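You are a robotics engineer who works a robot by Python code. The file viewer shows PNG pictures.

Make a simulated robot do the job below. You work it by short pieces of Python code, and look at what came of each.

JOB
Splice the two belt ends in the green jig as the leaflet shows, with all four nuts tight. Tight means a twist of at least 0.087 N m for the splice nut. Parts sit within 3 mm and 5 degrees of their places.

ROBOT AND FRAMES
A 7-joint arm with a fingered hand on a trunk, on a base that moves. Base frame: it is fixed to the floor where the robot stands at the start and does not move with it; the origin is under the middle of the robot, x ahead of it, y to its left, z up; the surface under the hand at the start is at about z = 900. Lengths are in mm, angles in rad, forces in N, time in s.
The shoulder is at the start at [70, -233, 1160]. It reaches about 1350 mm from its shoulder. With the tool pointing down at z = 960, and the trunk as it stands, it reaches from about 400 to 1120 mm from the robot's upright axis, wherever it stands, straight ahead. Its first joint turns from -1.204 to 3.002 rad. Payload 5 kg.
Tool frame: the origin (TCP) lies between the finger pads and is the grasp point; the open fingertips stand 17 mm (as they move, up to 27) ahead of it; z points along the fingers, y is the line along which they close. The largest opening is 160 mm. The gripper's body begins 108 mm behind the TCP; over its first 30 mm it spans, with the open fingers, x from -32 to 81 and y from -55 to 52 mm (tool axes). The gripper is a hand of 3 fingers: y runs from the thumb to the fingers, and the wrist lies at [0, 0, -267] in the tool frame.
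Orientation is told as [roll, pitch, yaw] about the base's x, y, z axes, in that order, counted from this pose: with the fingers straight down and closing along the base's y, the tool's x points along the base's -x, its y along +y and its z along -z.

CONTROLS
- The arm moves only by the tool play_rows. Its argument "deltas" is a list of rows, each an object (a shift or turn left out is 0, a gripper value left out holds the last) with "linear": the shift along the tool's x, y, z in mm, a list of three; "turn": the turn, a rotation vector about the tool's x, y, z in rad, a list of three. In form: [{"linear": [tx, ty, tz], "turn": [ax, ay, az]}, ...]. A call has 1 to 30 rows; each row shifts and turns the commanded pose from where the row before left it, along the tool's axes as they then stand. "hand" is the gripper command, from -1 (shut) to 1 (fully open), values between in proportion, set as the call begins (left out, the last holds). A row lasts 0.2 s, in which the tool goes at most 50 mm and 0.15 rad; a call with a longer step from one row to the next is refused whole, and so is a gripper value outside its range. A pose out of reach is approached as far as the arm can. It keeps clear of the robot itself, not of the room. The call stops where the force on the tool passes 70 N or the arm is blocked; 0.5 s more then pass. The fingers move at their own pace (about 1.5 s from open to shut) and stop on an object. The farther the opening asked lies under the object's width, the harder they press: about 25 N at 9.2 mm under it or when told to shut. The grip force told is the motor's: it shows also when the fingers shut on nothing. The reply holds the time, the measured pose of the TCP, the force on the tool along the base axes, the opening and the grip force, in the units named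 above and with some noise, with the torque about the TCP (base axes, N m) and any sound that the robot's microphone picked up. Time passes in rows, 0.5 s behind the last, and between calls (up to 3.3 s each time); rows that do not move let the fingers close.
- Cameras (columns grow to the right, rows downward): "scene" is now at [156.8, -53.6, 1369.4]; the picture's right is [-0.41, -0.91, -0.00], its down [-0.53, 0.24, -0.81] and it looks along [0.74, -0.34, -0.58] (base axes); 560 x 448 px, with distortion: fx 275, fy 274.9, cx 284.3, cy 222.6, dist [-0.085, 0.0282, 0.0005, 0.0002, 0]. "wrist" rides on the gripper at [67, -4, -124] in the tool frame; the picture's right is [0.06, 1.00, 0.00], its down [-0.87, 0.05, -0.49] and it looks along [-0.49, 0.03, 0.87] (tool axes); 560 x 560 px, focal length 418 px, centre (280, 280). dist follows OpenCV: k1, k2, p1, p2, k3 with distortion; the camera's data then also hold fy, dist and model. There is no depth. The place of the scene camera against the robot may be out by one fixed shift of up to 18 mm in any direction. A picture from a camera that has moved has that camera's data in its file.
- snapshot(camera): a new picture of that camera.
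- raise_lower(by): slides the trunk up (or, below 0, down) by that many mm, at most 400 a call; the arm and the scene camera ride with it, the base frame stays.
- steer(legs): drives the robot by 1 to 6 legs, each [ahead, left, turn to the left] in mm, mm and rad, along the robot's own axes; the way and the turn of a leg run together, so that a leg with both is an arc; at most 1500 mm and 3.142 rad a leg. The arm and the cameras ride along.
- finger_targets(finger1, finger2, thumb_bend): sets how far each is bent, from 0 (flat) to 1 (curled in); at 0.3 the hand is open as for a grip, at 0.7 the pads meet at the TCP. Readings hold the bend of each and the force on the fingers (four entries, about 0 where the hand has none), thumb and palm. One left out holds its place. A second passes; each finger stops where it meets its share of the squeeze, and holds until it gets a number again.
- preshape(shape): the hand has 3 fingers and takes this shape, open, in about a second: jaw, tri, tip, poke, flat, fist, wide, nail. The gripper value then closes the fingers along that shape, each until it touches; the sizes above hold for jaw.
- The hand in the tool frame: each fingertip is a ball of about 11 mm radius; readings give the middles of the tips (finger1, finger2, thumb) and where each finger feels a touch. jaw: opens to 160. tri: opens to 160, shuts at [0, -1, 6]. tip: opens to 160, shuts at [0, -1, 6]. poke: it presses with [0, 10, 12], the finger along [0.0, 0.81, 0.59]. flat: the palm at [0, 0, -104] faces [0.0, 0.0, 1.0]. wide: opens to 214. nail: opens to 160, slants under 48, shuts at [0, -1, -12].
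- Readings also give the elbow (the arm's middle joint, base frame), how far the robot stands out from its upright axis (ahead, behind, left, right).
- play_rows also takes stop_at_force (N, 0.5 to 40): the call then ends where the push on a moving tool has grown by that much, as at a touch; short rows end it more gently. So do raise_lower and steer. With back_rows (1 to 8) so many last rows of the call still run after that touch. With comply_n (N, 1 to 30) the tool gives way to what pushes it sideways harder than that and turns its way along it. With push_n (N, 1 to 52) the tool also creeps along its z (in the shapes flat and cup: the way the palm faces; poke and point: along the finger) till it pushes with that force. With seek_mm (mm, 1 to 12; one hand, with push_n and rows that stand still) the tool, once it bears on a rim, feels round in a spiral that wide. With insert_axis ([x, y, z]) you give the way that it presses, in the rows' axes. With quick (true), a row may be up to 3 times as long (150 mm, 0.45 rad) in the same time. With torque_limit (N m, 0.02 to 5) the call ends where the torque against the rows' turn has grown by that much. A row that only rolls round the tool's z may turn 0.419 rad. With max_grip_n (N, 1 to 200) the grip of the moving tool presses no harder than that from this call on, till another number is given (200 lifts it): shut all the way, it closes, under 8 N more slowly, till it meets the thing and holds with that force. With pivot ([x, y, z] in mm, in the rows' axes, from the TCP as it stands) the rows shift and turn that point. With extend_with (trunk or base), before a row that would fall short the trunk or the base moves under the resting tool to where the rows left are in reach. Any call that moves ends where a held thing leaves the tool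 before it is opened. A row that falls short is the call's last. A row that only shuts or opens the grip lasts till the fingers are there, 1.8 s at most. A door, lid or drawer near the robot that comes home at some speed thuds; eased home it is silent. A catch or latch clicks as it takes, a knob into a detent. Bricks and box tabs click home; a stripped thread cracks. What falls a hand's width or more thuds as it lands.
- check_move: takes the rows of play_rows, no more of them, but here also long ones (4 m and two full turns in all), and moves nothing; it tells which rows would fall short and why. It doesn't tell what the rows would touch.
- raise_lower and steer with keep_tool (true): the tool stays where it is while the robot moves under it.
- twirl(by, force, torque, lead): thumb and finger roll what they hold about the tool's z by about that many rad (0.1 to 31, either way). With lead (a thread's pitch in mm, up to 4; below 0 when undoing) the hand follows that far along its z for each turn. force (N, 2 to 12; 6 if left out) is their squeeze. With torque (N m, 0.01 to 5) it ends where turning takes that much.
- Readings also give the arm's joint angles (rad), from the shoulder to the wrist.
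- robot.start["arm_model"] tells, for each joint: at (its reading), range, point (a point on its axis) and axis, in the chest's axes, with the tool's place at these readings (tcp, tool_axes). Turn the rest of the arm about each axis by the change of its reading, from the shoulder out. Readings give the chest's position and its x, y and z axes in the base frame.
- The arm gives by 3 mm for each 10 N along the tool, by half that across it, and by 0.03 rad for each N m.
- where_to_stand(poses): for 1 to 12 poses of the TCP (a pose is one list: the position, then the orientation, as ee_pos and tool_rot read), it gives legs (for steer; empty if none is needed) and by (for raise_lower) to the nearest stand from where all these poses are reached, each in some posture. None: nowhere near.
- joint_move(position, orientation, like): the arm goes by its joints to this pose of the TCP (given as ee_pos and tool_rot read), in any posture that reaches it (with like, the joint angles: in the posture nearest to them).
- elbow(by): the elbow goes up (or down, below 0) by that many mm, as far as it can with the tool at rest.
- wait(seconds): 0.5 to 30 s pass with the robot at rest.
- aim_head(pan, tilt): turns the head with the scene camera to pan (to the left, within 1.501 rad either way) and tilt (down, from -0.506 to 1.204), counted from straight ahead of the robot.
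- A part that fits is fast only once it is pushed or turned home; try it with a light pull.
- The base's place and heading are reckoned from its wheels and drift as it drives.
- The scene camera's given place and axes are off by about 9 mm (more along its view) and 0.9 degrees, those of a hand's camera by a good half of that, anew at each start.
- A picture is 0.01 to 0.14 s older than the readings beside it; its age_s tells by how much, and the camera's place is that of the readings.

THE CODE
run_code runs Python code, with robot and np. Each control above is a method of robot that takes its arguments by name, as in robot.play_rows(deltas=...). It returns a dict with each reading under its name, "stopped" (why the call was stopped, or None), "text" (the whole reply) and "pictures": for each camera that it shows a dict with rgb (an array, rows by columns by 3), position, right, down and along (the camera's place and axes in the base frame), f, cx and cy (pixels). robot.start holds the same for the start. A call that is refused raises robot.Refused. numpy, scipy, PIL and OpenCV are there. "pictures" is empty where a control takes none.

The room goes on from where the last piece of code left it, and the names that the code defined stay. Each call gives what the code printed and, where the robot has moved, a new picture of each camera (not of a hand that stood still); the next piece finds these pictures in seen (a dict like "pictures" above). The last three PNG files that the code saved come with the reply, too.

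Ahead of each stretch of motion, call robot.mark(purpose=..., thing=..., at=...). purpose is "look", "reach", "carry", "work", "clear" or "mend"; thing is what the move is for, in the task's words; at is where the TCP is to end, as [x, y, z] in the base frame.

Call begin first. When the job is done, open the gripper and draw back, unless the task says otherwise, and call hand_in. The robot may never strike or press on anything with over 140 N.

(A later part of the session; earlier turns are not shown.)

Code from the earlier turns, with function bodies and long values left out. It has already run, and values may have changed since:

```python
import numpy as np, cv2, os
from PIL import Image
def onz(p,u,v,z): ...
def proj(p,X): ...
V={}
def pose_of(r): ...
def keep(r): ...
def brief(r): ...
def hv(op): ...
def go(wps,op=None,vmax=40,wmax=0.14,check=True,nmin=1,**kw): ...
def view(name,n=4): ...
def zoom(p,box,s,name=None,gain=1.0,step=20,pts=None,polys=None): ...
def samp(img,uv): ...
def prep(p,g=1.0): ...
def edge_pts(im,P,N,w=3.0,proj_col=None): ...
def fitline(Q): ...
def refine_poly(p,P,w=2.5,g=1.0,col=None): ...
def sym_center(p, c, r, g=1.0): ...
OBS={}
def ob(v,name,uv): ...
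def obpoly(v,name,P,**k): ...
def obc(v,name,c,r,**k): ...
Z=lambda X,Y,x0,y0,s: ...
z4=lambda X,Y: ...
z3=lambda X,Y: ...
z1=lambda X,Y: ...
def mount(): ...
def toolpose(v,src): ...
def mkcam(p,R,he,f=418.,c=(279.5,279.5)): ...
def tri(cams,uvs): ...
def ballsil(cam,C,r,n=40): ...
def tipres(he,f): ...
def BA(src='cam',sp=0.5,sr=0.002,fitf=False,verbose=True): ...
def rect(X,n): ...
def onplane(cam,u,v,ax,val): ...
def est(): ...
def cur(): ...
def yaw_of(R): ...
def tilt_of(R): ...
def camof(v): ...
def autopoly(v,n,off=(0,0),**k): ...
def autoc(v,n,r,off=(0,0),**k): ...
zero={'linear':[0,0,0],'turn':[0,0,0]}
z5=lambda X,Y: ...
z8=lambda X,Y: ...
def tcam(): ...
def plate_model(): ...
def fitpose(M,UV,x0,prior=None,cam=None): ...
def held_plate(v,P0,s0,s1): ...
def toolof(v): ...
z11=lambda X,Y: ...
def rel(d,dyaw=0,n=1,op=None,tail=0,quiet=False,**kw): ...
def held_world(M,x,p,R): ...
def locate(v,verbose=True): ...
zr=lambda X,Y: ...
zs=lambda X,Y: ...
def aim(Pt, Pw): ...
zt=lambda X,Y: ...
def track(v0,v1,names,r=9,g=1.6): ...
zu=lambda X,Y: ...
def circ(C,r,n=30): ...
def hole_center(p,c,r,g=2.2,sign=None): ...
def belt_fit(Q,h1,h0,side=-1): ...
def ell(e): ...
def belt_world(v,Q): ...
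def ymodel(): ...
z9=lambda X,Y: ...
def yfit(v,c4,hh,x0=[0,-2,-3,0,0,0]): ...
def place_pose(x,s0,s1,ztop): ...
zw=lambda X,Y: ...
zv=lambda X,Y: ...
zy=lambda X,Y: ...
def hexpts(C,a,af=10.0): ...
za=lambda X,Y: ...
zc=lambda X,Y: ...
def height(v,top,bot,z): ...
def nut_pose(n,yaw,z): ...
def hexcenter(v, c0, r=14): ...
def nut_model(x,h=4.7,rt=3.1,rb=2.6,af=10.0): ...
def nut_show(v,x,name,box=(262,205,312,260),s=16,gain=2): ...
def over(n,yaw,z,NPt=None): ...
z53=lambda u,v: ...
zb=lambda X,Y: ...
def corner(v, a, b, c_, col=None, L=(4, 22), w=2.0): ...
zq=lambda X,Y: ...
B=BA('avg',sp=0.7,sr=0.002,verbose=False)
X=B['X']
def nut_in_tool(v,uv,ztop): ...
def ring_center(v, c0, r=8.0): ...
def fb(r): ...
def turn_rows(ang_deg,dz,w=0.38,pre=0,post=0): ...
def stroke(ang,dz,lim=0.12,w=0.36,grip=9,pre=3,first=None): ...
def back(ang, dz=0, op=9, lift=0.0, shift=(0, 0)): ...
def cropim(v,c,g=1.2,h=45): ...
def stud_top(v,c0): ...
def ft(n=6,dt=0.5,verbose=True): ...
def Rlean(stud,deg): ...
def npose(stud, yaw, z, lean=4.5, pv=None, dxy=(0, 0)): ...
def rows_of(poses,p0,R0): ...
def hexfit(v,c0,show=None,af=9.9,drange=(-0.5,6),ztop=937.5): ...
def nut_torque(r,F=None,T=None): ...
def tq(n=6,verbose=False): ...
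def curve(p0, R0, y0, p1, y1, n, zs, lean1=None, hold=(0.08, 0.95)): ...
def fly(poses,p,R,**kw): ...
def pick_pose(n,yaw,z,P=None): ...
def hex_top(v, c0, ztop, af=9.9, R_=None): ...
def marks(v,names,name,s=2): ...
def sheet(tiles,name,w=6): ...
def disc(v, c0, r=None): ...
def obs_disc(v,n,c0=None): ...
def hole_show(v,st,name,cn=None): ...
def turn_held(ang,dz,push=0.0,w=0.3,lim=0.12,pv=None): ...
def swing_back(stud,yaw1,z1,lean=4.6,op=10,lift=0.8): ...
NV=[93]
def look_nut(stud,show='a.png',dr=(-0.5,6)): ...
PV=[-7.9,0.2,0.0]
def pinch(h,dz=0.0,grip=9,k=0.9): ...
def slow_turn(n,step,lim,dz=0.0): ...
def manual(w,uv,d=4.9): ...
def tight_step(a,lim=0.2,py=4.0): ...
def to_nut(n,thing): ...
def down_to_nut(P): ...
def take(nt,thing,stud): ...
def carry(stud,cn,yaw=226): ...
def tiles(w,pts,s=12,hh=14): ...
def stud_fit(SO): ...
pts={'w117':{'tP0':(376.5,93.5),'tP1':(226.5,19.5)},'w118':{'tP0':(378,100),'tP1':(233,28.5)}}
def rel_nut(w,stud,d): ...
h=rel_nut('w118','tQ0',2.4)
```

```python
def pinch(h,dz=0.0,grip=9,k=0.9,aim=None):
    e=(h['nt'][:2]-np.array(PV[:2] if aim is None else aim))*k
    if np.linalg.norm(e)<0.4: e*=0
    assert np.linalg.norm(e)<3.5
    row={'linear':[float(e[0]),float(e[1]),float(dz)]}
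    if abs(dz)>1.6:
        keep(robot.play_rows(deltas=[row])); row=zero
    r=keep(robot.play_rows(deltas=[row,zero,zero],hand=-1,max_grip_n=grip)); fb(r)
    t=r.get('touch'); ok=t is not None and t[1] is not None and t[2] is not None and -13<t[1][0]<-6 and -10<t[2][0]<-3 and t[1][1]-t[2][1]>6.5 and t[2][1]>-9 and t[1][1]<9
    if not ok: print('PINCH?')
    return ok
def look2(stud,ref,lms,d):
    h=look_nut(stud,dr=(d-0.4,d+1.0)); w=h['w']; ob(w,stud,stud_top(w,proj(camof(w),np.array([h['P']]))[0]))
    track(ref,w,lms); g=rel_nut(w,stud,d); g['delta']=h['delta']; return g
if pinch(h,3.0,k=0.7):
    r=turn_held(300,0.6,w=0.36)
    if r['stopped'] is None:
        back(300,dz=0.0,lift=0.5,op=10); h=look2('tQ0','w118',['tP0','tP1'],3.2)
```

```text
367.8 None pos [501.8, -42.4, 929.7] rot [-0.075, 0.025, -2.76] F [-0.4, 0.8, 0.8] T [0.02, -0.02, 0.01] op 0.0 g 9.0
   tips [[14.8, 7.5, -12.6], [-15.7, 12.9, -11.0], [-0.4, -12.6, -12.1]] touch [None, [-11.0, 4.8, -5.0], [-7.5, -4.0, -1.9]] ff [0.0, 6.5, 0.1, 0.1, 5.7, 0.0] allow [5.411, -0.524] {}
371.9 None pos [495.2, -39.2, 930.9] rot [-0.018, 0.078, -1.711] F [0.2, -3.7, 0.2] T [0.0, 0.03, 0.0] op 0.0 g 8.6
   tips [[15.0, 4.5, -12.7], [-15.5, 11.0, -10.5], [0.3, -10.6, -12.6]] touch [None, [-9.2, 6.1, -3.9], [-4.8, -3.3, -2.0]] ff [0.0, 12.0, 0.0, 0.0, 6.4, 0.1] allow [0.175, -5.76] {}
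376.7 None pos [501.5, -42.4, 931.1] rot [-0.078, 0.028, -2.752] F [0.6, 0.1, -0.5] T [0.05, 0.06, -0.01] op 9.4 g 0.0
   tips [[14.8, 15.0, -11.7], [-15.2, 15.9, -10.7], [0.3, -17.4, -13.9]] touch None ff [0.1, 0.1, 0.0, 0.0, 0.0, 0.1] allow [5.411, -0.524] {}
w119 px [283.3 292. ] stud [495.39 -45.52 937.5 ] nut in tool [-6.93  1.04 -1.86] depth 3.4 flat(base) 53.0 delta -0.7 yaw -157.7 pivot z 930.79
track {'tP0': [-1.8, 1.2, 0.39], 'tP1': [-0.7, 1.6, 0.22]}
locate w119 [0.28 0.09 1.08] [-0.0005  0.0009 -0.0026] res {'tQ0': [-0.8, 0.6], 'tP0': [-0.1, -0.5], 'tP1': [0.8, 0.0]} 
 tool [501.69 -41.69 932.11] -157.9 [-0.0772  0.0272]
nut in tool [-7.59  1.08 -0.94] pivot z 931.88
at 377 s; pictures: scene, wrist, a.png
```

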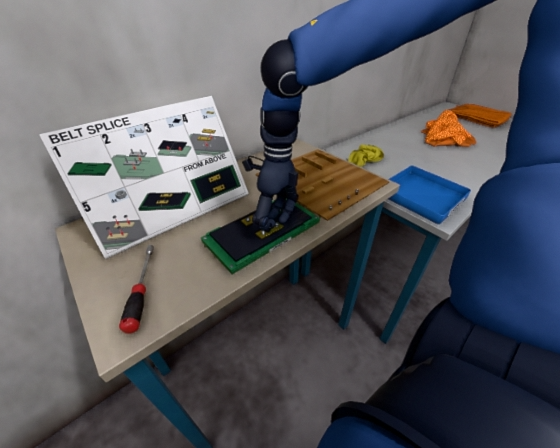

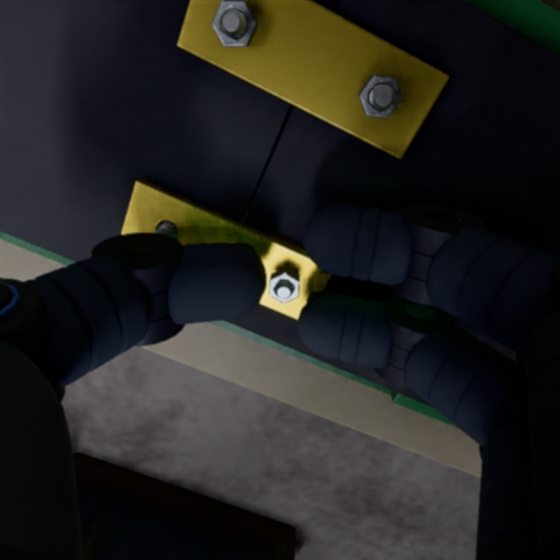

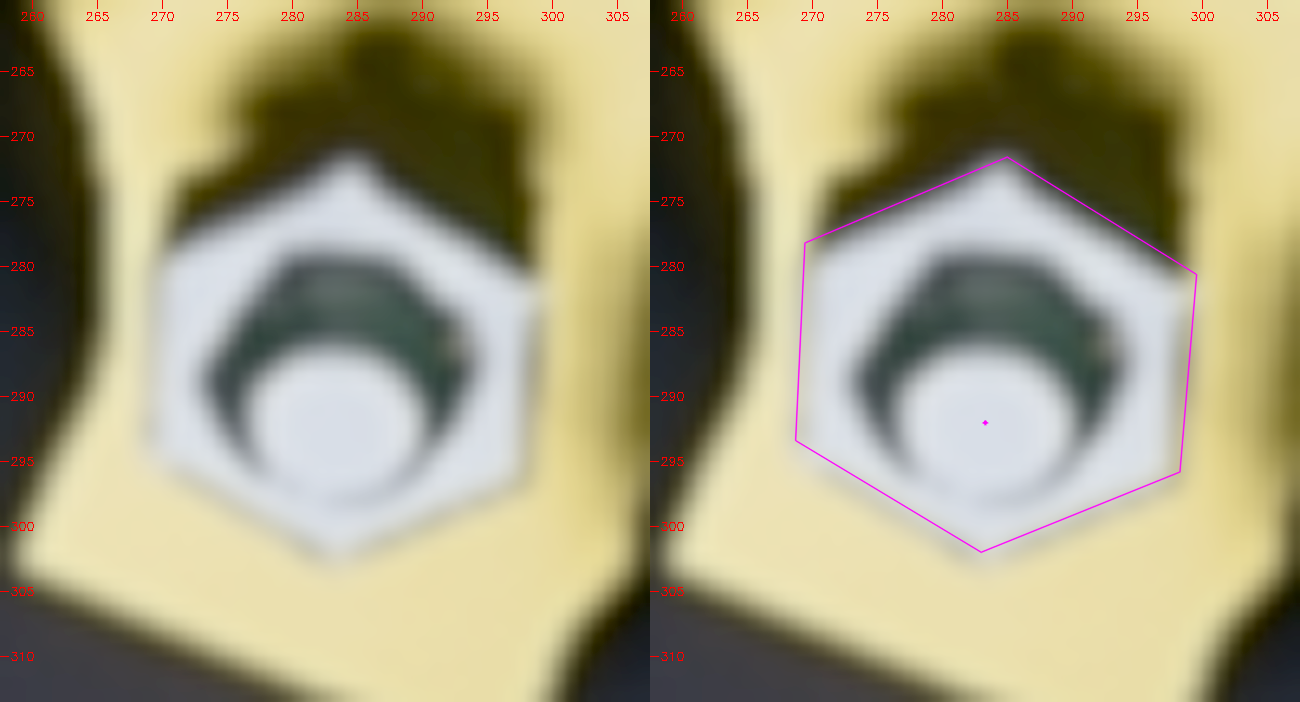

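```python
h['nt'][0]+=0.3
if pinch(h,0.0,k=0.7):
    r=turn_held(300,0.4,w=0.36,lim=0.1)
    if r['stopped'] is None:
        back(300,dz=0.0,lift=0.6,op=10); h=look2('tQ0','w118',['tP0','tP1'],4.0)
```

```text
378.0 None pos [502.4, -43.2, 932.2] rot [-0.075, 0.026, -2.759] F [0.0, -0.1, 0.5] T [-0.06, -0.01, 0.0] op 0.6 g 9.1
   tips [[14.9, 7.5, -14.4], [-15.7, 12.5, -10.9], [0.4, -13.1, -12.8]] touch [None, [-10.1, 5.3, -1.4], [-5.4, -4.8, -1.2]] ff [0.0, 5.6, 0.1, 0.0, 5.7, 0.0] allow [5.411, -0.524] {}
381.7 None pos [496.2, -37.2, 932.3] rot [-0.014, 0.075, -1.711] F [-1.9, -1.7, 2.2] T [-0.03, 0.0, 0.02] op 0.0 g 9.3
   tips [[15.0, 4.5, -14.8], [-15.7, 12.5, -10.9], [-0.9, -12.3, -12.2]] touch [None, [-8.9, 4.5, -1.4], [-6.7, -5.5, -1.0]] ff [0.0, 6.8, 0.0, 0.0, 8.4, 0.0] allow [0.175, -5.76] {}
386.3 None pos [503.0, -43.8, 931.4] rot [-0.075, 0.03, -2.756] F [-0.7, 0.9, 1.3] T [0.05, -0.02, 0.02] op 10.3 g 0.2
   tips [[15.4, 14.8, -12.1], [-15.8, 15.7, -12.0], [0.1, -16.3, -12.2]] touch None ff [0.0, 0.0, 0.0, 0.0, 0.0, 0.0] allow [5.411, -0.524] {}
w120 px [279.3 292.5] stud [495.61 -45.31 937.5 ] nut in tool [-7.62 -0.17 -0.38] depth 4.2 flat(base) 46.5 delta 5.5 yaw -158.0 pivot z 931.39
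track {'tP0': [-2.2, -1.9, 0.38], 'tP1': [-2.5, -1.1, 0.23]}
locate w120 [-0.21 -0.3   0.61] [-0.0005  0.0008 -0.0049] res {'tQ0': [-1.0, 0.4], 'tP0': [-0.2, -0.1], 'tP1': [0.9, -0.2]} 
 tool [502.53 -42.87 932.24] -158.23 [-0.0751  0.0282]
nut in tool [-8.   -0.15  0.08] pivot z 932.01
at 386 s; pictures: scene, wrist, a.png
```

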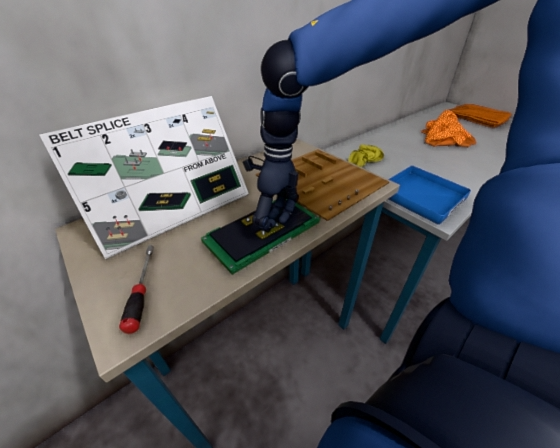

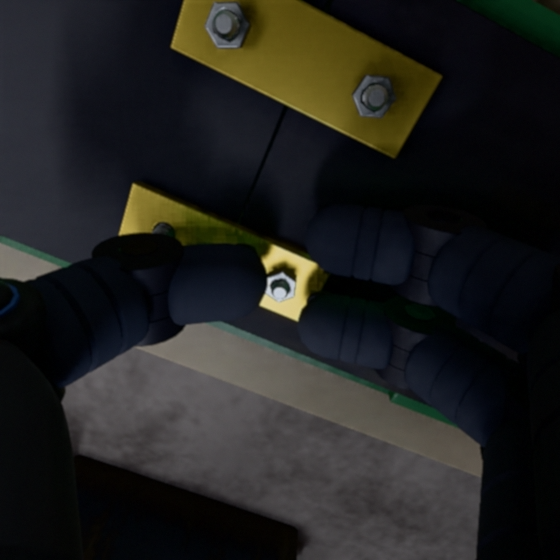

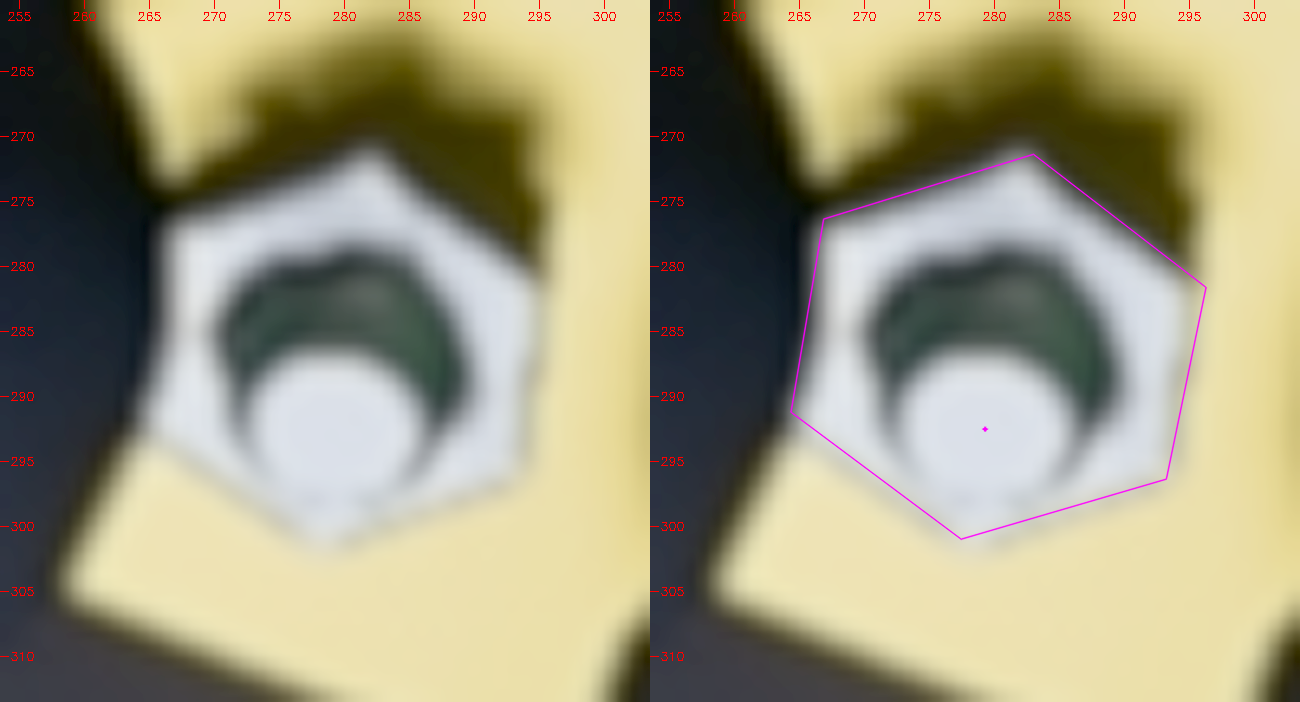

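```python
if pinch(h,1.3,k=0.7):
    r=turn_held(240,0.3,w=0.36,lim=0.1); print(round(nut_torque(r),3))
    if r['stopped'] is None:
        back(185,dz=0.0,lift=0.6,op=10); h=look_nut('tQ0',dr=(4.2,5.8))
```

```text
387.4 None pos [500.7, -43.1, 928.4] rot [-0.075, 0.028, -2.758] F [-0.7, 0.2, 0.2] T [-0.03, -0.01, 0.0] op 2.2 g 8.6
   tips [[14.6, 8.1, -13.6], [-14.6, 12.5, -11.7], [0.1, -12.1, -13.2]] touch [None, [-10.0, 6.1, -1.9], [-6.7, -5.5, -1.7]] ff [0.1, 5.0, 0.1, 0.0, 5.2, 0.0] allow [5.411, -0.524] {}
390.4 None pos [491.0, -42.1, 929.0] rot [0.057, 0.051, -0.663] F [-1.1, -3.9, 1.4] T [0.0, 0.01, 0.0] op 0.1 g 8.9
   tips [[15.8, 6.4, -13.7], [-14.8, 12.2, -11.7], [0.1, -12.1, -13.2]] touch [None, [-9.0, 5.2, -1.0], [-5.7, -3.8, -2.4]] ff [0.1, 5.5, 0.1, 0.1, 8.3, 0.0] allow [1.222, -4.712] {}
0.03
393.9 None pos [502.1, -51.2, 929.4] rot [-0.064, -0.044, 2.568] F [-0.5, -0.3, 0.1] T [-0.03, -0.03, 0.01] op 10.0 g 0.0
   tips [[14.4, 15.4, -12.3], [-15.8, 15.7, -12.2], [-0.4, -16.7, -13.0]] touch None ff [0.1, 0.0, 0.0, 0.0, 0.0, 0.0] allow [4.538, -1.571] {}
w121 px [278.3 298.1] stud [495.42 -44.9  937.5 ] nut in tool [-8.62 -0.43 -0.88] depth 4.85 flat(base) 50.5 delta 6.6 yaw 147.1 pivot z 930.2
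at 394 s; pictures: scene, wrist, a.png
```

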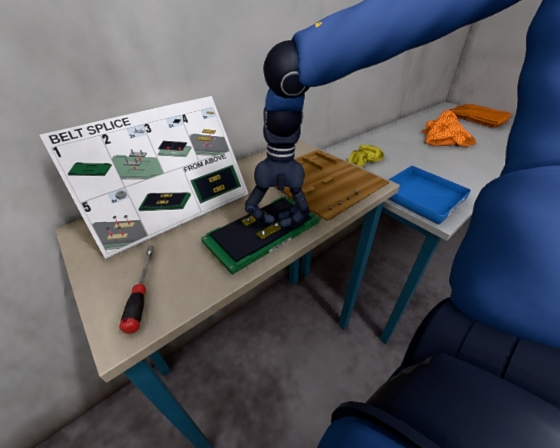

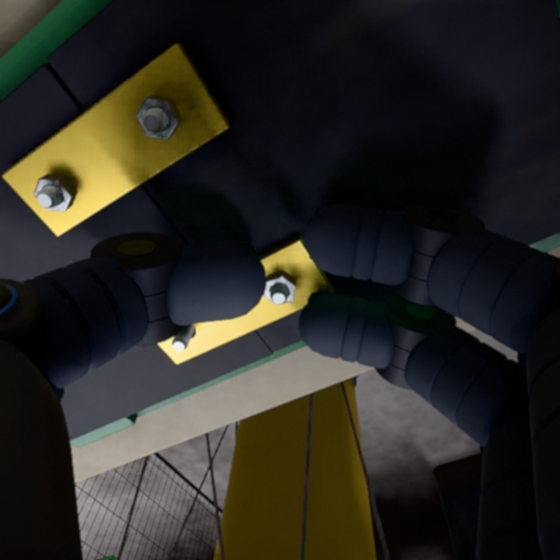

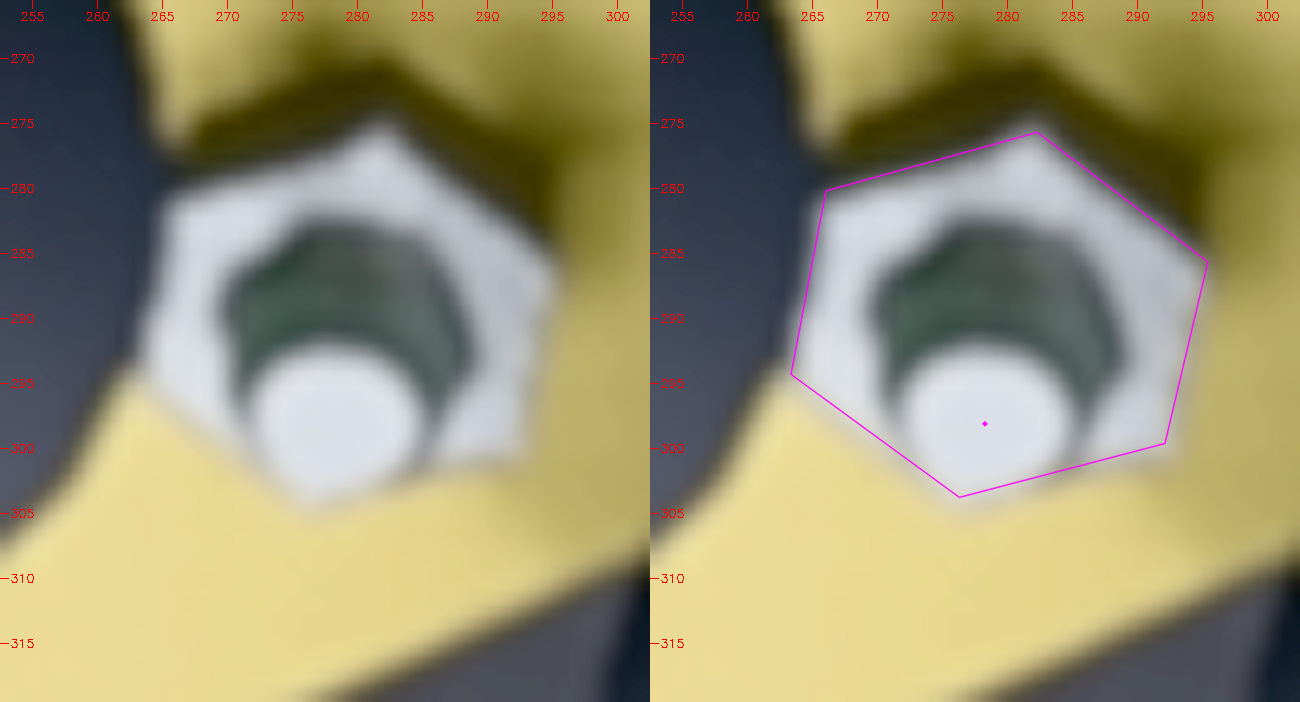

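```python
if pinch(h,0.4,grip=25,k=0.8,aim=(-8.4,0.5)):
    r=slow_turn(8,0.135,0.17); tq(3)
NV[0]+=1; w='w%d'%NV[0]; view(w,5); zoom(V[w],(250,255,330,330),12,'a.png',gain=2.0,step=10)
```

```text
395.2 None pos [502.5, -50.1, 928.5] rot [-0.063, -0.047, 2.566] F [-0.5, 1.8, 1.4] T [0.01, 0.01, 0.01] op 0.0 g 24.7
   tips [[14.6, 0.7, -15.8], [-14.7, 12.9, -10.5], [-0.6, -11.8, -12.5]] touch [None, [-9.1, 6.4, -0.7], [-5.6, -4.1, -2.5]] ff [0.0, 15.5, 0.0, 0.0, 17.9, 0.1] allow [4.538, -1.571] {}
397.2 None pos [496.9, -54.0, 930.1] rot [0.007, -0.077, 1.485] F [2.5, -3.5, 2.3] T [0.03, 0.02, 0.08] op 0.0 g 24.6
   tips [[15.2, 1.4, -15.1], [-14.4, 12.1, -9.8], [-0.3, -11.2, -11.5]] touch [None, [-9.0, 6.9, -0.2], [-3.2, -3.9, -3.8]] ff [0.0, 15.7, 0.0, 0.0, 23.3, 0.0] allow [3.316, -2.618] {}
nut torque 0.101
F [ 3.5 -3.7  2. ] T [0.007 0.01  0.07 ] nut torque [0.096 0.071 0.131] mean 0.099 touch [[-9.1, 6.7, -0.1], [-2.6, -3.8, -2.8]] ff [0.1, 16.1, 0.0, 0.0, 24.1, 0.0]
at 399 s; pictures: scene, wrist, a.png
```

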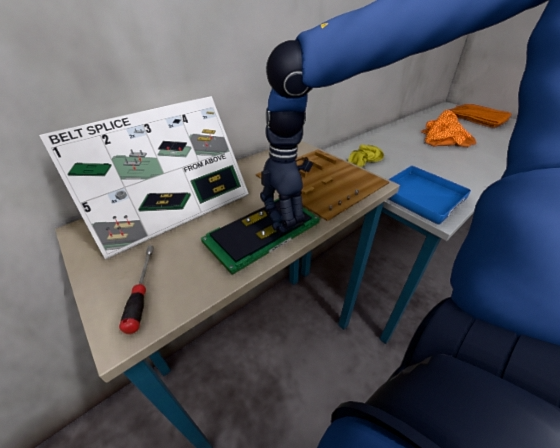

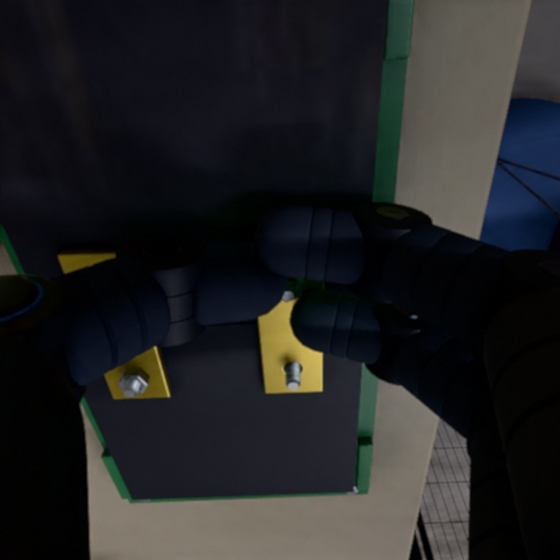

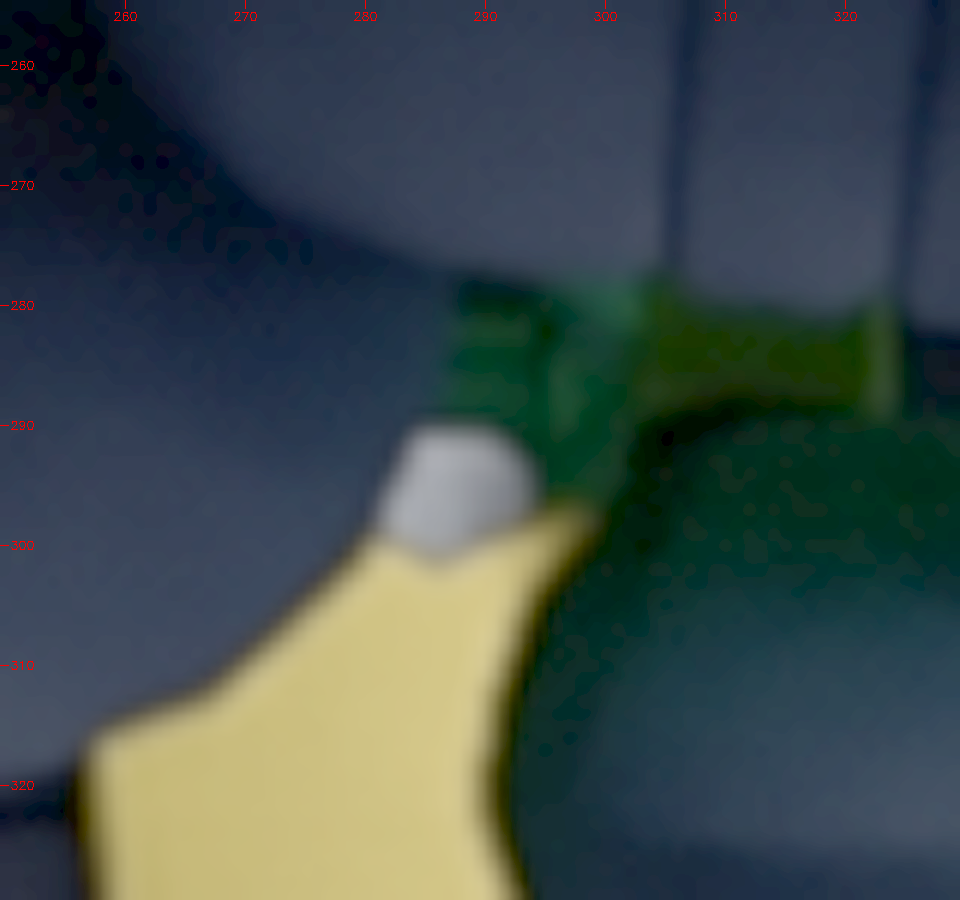

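```python
def tight_step(a,lim=0.2,py=2.0,sx=0.0,sy=0.0):
    n=int(np.ceil(a/0.07))
    rows=[{'turn':[0,0,a/n]} for _ in range(n)]
    if sx or sy: rows=[{'linear':[sx,sy,0]}]+rows
    r=keep(robot.play_rows(deltas=rows,pivot=[PV[0],py,0],torque_limit=lim)); fb(r); print('nut torque',round(nut_torque(r),3),'F tool',(pose_of(r)[1].T@np.array(r['force'])).round(1)); return r
tight_step(0.21,sx=1.5); tq(3)
w0=w; NV[0]+=1; w='w%d'%NV[0]; view(w,5)
Image.fromarray(np.hstack([zoom(V[q],(265,272,310,315),16,None,gain=2.2,step=10) for q in(w0,w)])).save('a.png')
```

```text
399.9 None pos [495.7, -54.5, 929.5] rot [0.025, -0.079, 1.282] F [3.8, 1.6, 4.0] T [0.0, -0.04, 0.07] op 0.0 g 25.0
   tips [[15.2, 1.4, -15.1], [-15.2, 12.8, -9.6], [-0.3, -11.2, -11.5]] touch [None, [-10.6, 7.2, -0.3], [-2.0, -4.7, -2.8]] ff [0.1, 16.8, 0.0, 0.0, 24.8, 0.0] allow [3.142, -2.793] {}
nut torque 0.096 F tool [-2.9 -3.1 -3.9]
F [3.9 2.5 4.8] T [ 0.023 -0.003  0.067] nut torque [0.104 0.091 0.078] mean 0.091 touch [[-10.1, 7.3, -0.1], [-2.2, -4.1, -3.0]] ff [0.1, 16.7, 0.0, 0.1, 24.2, 0.0]
at 401 s; pictures: scene, wrist, a.png
```

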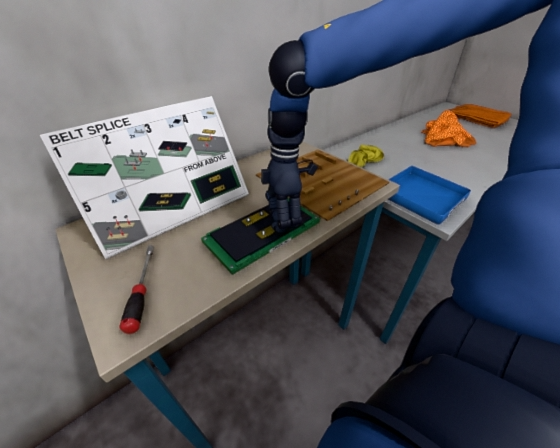

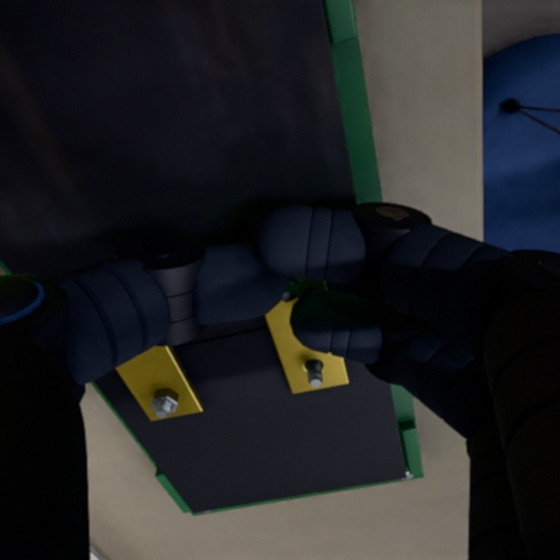

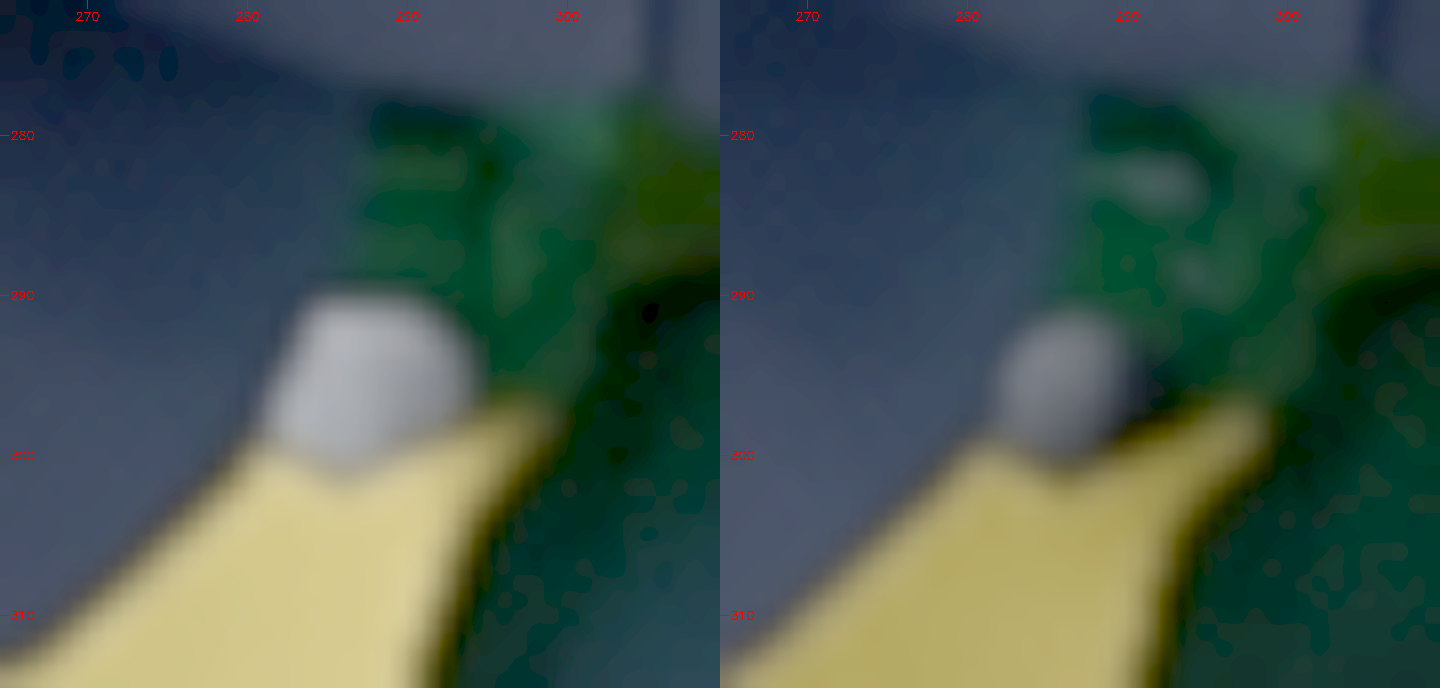

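```python
tight_step(0.21,py=1.0); tq(3)
w0=w; NV[0]+=1; w='w%d'%NV[0]; view(w,5)
Image.fromarray(np.hstack([zoom(V[q],(265,272,310,315),16,None,gain=2.2,step=10) for q in(w0,w)])).save('a.png')
```

```text
402.4 None pos [491.2, -53.6, 929.5] rot [0.039, -0.073, 1.067] F [2.4, 1.5, 4.0] T [-0.01, -0.03, 0.11] op 0.0 g 24.8
   tips [[15.2, 1.4, -15.1], [-15.2, 12.8, -9.6], [-0.3, -11.2, -11.5]] touch [None, [-9.5, 6.9, -0.6], [-3.3, -4.0, -2.3]] ff [0.0, 18.7, 0.0, 0.0, 25.5, 0.0] allow [2.967, -2.967] {}
nut torque 0.121 F tool [-2.8 -1.2 -3.9]
F [2.6 1.8 3.9] T [ 0.013 -0.033  0.12 ] nut torque [0.118 0.116 0.161] mean 0.132 touch [[-10.0, 7.0, -0.0], [-2.6, -3.9, -1.9]] ff [0.1, 19.4, 0.1, 0.1, 25.8, 0.0]
at 404 s; pictures: scene, wrist, a.png
```

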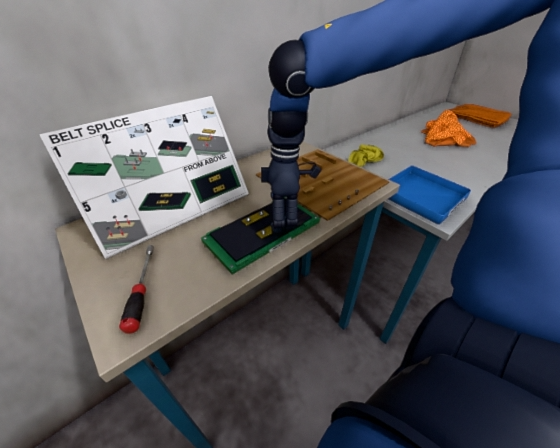

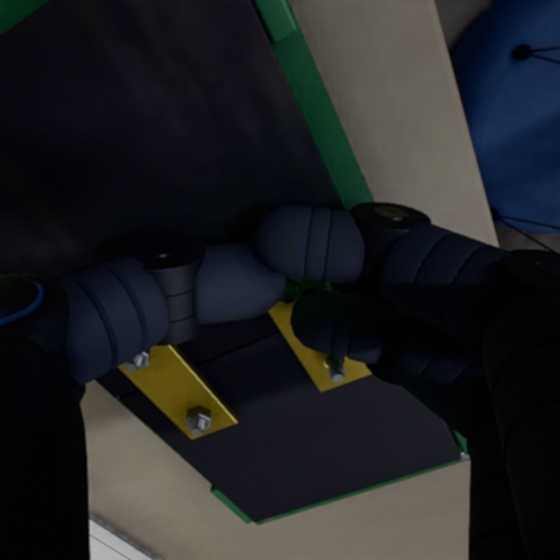

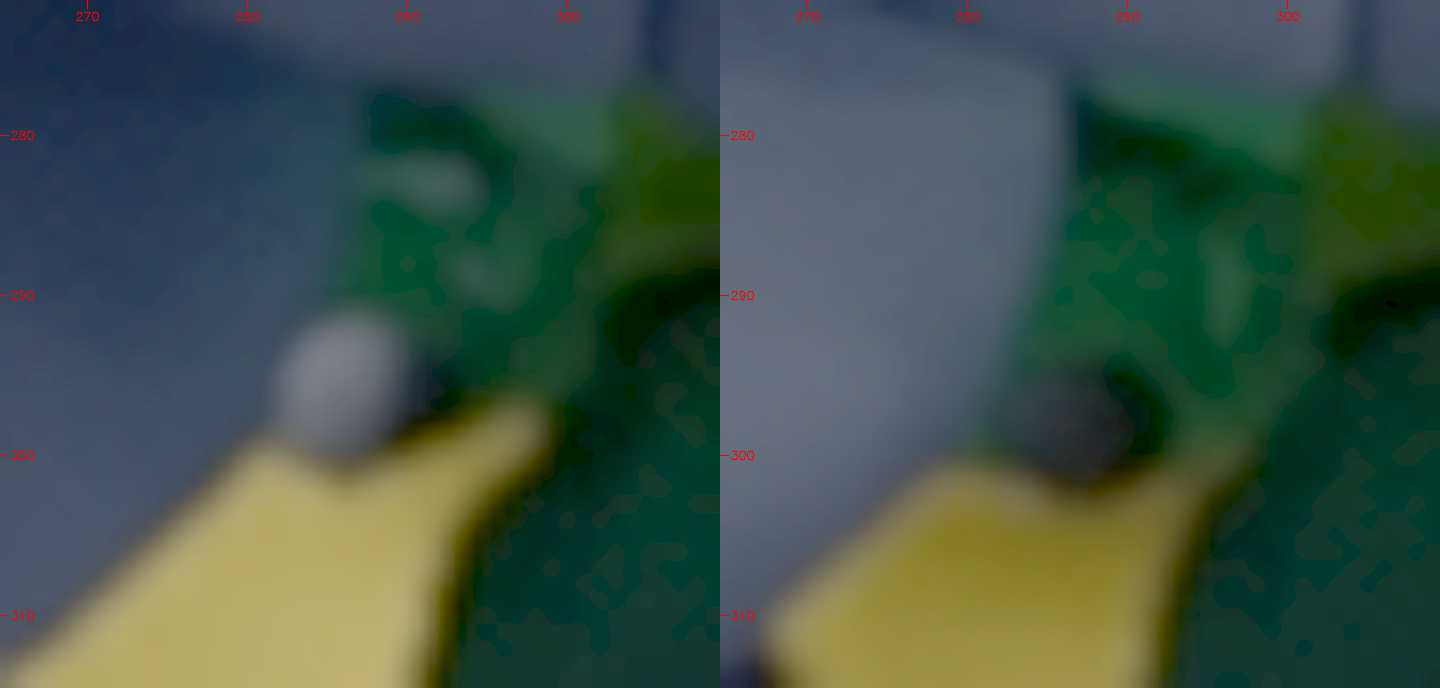

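```python
p,R=est()
robot.mark(purpose='clear',thing='third nut',at=(p+[0,0,12]).round(1).tolist())
r=keep(robot.play_rows(deltas=[zero,zero,zero,{'linear':[0,0,-4]},{'linear':[0,0,-8]}],hand=hv(12))); fb(r)
NV[0]+=1; wq='w%d'%NV[0]; view(wq,8); print(wq)
zoom(V[wq],(0,0,560,560),2,'a.png',gain=1.6,step=40)
def to_nut(n,thing,nrows=18):
    p,R=est(); t,Rt=pick_pose(n,108,925)
    robot.mark(purpose='reach',thing=thing,at=pick_pose(n,108,916.0)[0].round(1).tolist())
    poses=curve(p,R,yaw_of(R),t,108,nrows,([0,0.15,0.3,0.65,0.85,1],[p[2],952,955,953,940,925]),hold=(0.02,0.9))
    fly(poses,p,R)
    NV[0]+=1; w='w%d'%NV[0]; view(w,6); u=proj(camof(w),np.array([X[n]]))[0]
    c,P,a=hex_top(w,u,919.7); zoom(V[w],(230,230,350,350),8,'b.png',gain=1.8,step=10,pts=[c]); return P
P4=to_nut('n4','fourth nut',13)
```

```text
407.1 None pos [492.2, -56.7, 940.0] rot [0.04, -0.071, 1.067] F [0.0, 0.0, 0.3] T [-0.02, 0.05, 0.03] op 12.4 g 0.1
   tips [[15.0, 16.2, -12.3], [-14.6, 17.5, -11.1], [-0.1, -17.9, -13.3]] touch None ff [0.0, 0.0, 0.0, 0.1, 0.1, 0.1] allow [2.967, -2.967] {}
w125
w,v 0.09 32.9
410.1 None pos [485.8, -351.8, 924.2] rot [0.0, 0.0, 1.89] F [-0.1, -0.2, 0.0] T [-0.01, 0.02, -0.01] op 12.4 g 0.1
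   tips [[15.0, 16.2, -12.3], [-14.6, 17.5, -11.1], [-0.1, -17.9, -13.3]] touch None ff [0.1, 0.0, 0.1, 0.0, 0.0, 0.1] allow [4.538, -1.571] {}
w126 px [277.2 272.4] P [ 485.94 -345.27  919.7 ] in tool [-5.96 -1.38  4.96] flat 1.9 delta 16.3
at 410 s; pictures: scene, wrist, a.png, b.png
```

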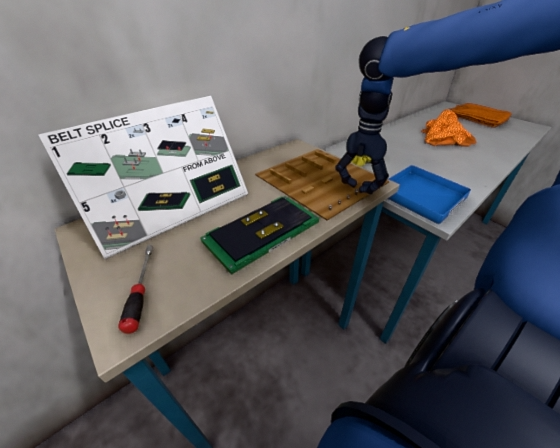

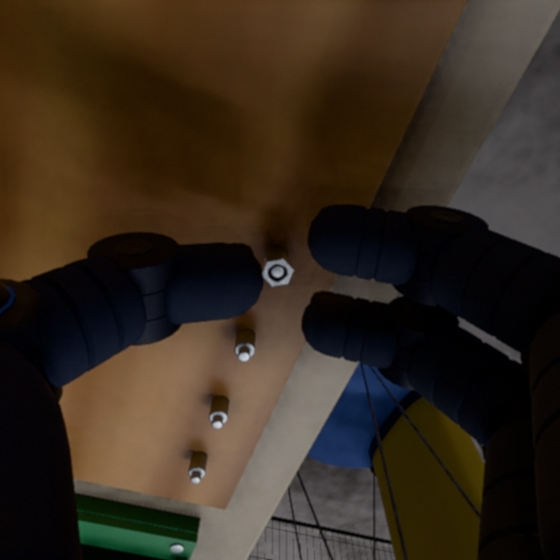

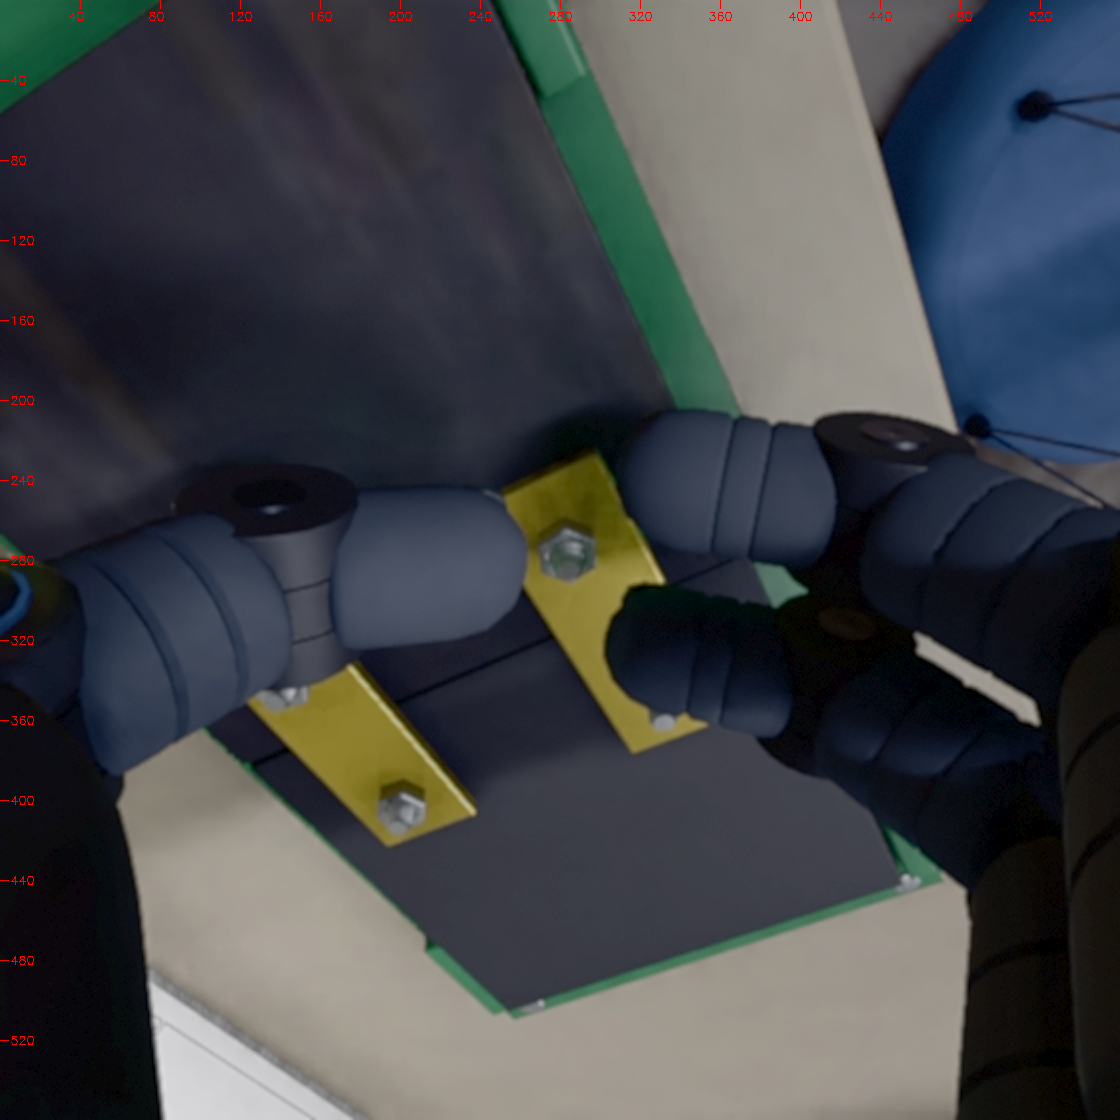

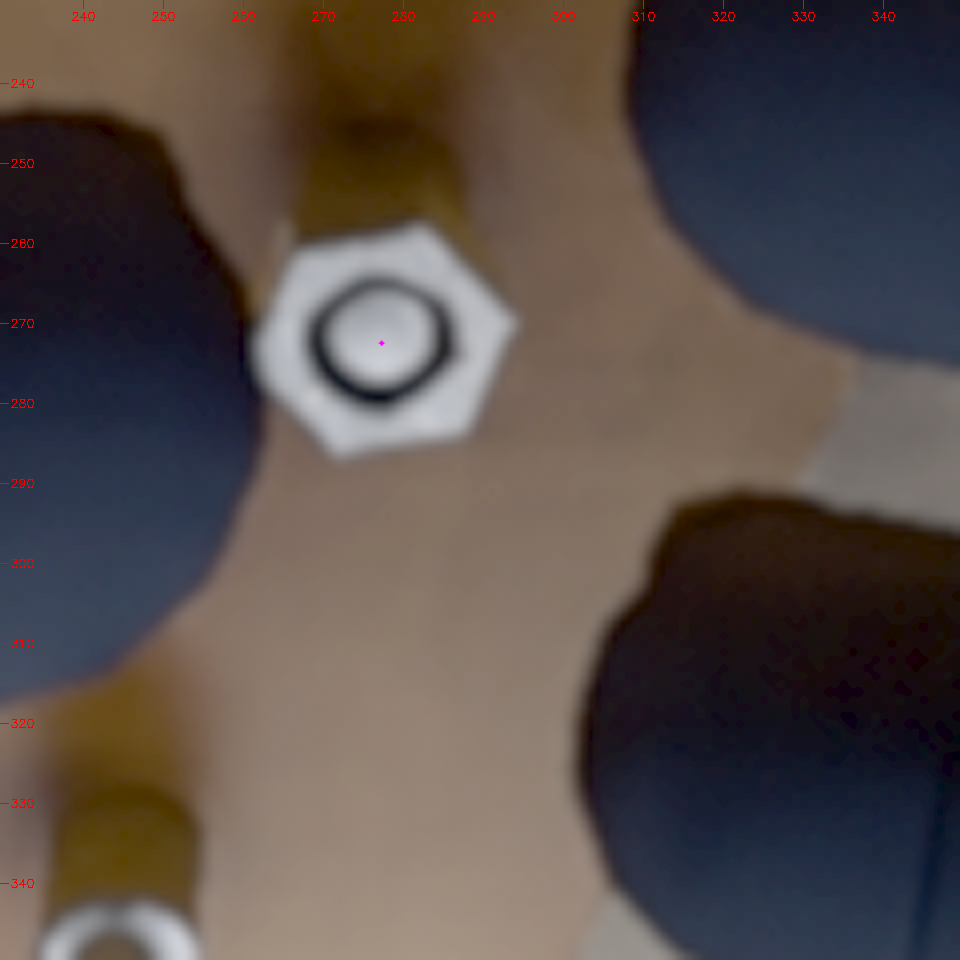

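```python
nt=down_to_nut(P4)
```

```text
w,v 0.0 3.0
411.2 None pos [488.9, -353.4, 916.7] rot [0.001, -0.001, 1.879] F [0.2, -0.9, 0.0] T [0.01, 0.0, -0.02] op 12.4 g 0.1
   tips [[15.0, 16.2, -12.3], [-14.6, 17.5, -11.1], [-0.1, -17.9, -13.3]] touch None ff [0.0, 0.0, 0.1, 0.0, 0.1, 0.1] allow [4.363, -1.571] {}
w127 px [283.2 289.5] P [ 485.96 -345.71  919.7 ] in tool [-8.3   0.78 -2.59] flat 1.8 delta 15.9
at 411 s; pictures: scene, wrist, b.png
```

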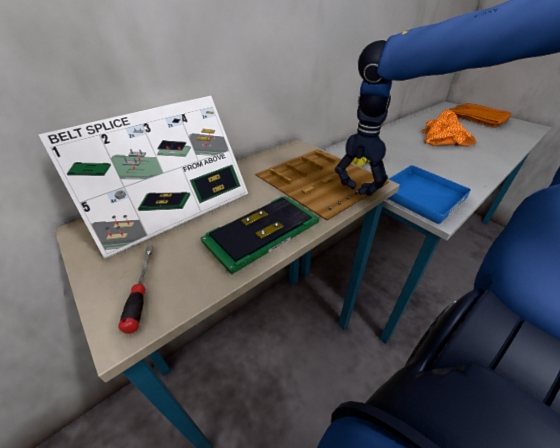

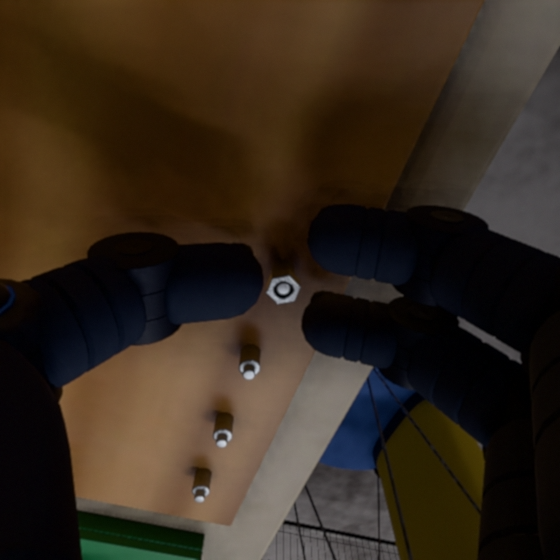

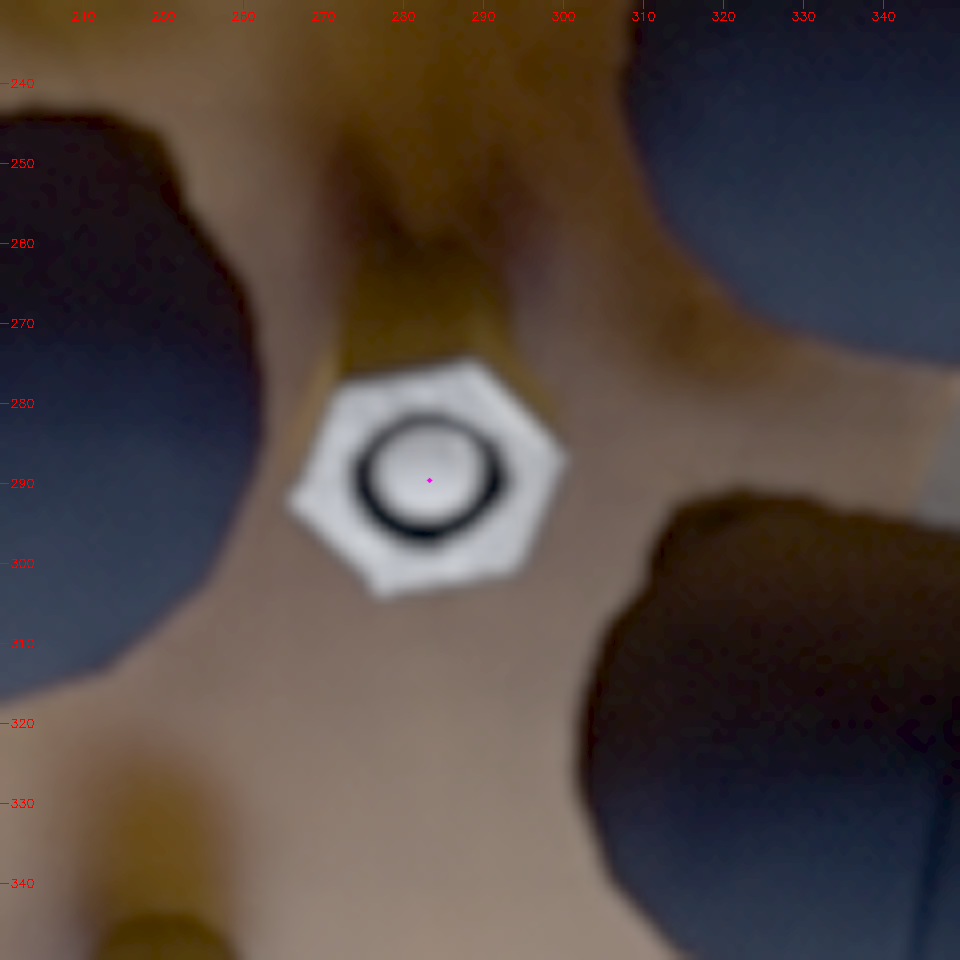

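```python
nt[2]=-2.8
take(nt,'fourth nut','tQ1')
```

```text
412.4 None pos [488.5, -353.7, 914.5] rot [0.001, -0.001, 1.879] F [-0.1, -0.2, -0.1] T [0.0, -0.03, -0.02] op 1.0 g 8.8
   tips [[15.9, 8.0, -14.3], [-14.7, 11.7, -10.9], [0.1, -13.0, -13.7]] touch [None, [-9.1, 4.4, -2.5], [-7.1, -5.1, -1.8]] ff [0.0, 5.3, 0.0, 0.0, 5.3, 0.1] allow [4.363, -1.571] {}
413.6 None pos [488.2, -353.8, 927.7] rot [0.0, -0.001, 1.879] F [-0.2, 0.1, 0.2] T [0.01, -0.03, 0.02] op 0.0 g 9.3
   tips [[14.9, 4.9, -14.3], [-14.8, 11.8, -10.4], [0.5, -12.3, -13.1]] touch [None, [-9.1, 5.4, -1.4], [-7.1, -4.6, -1.1]] ff [0.0, 6.3, 0.1, 0.0, 6.1, 0.0] allow [4.538, -1.571] {}
True w129
at 414 s; pictures: scene, wrist, a.png
```

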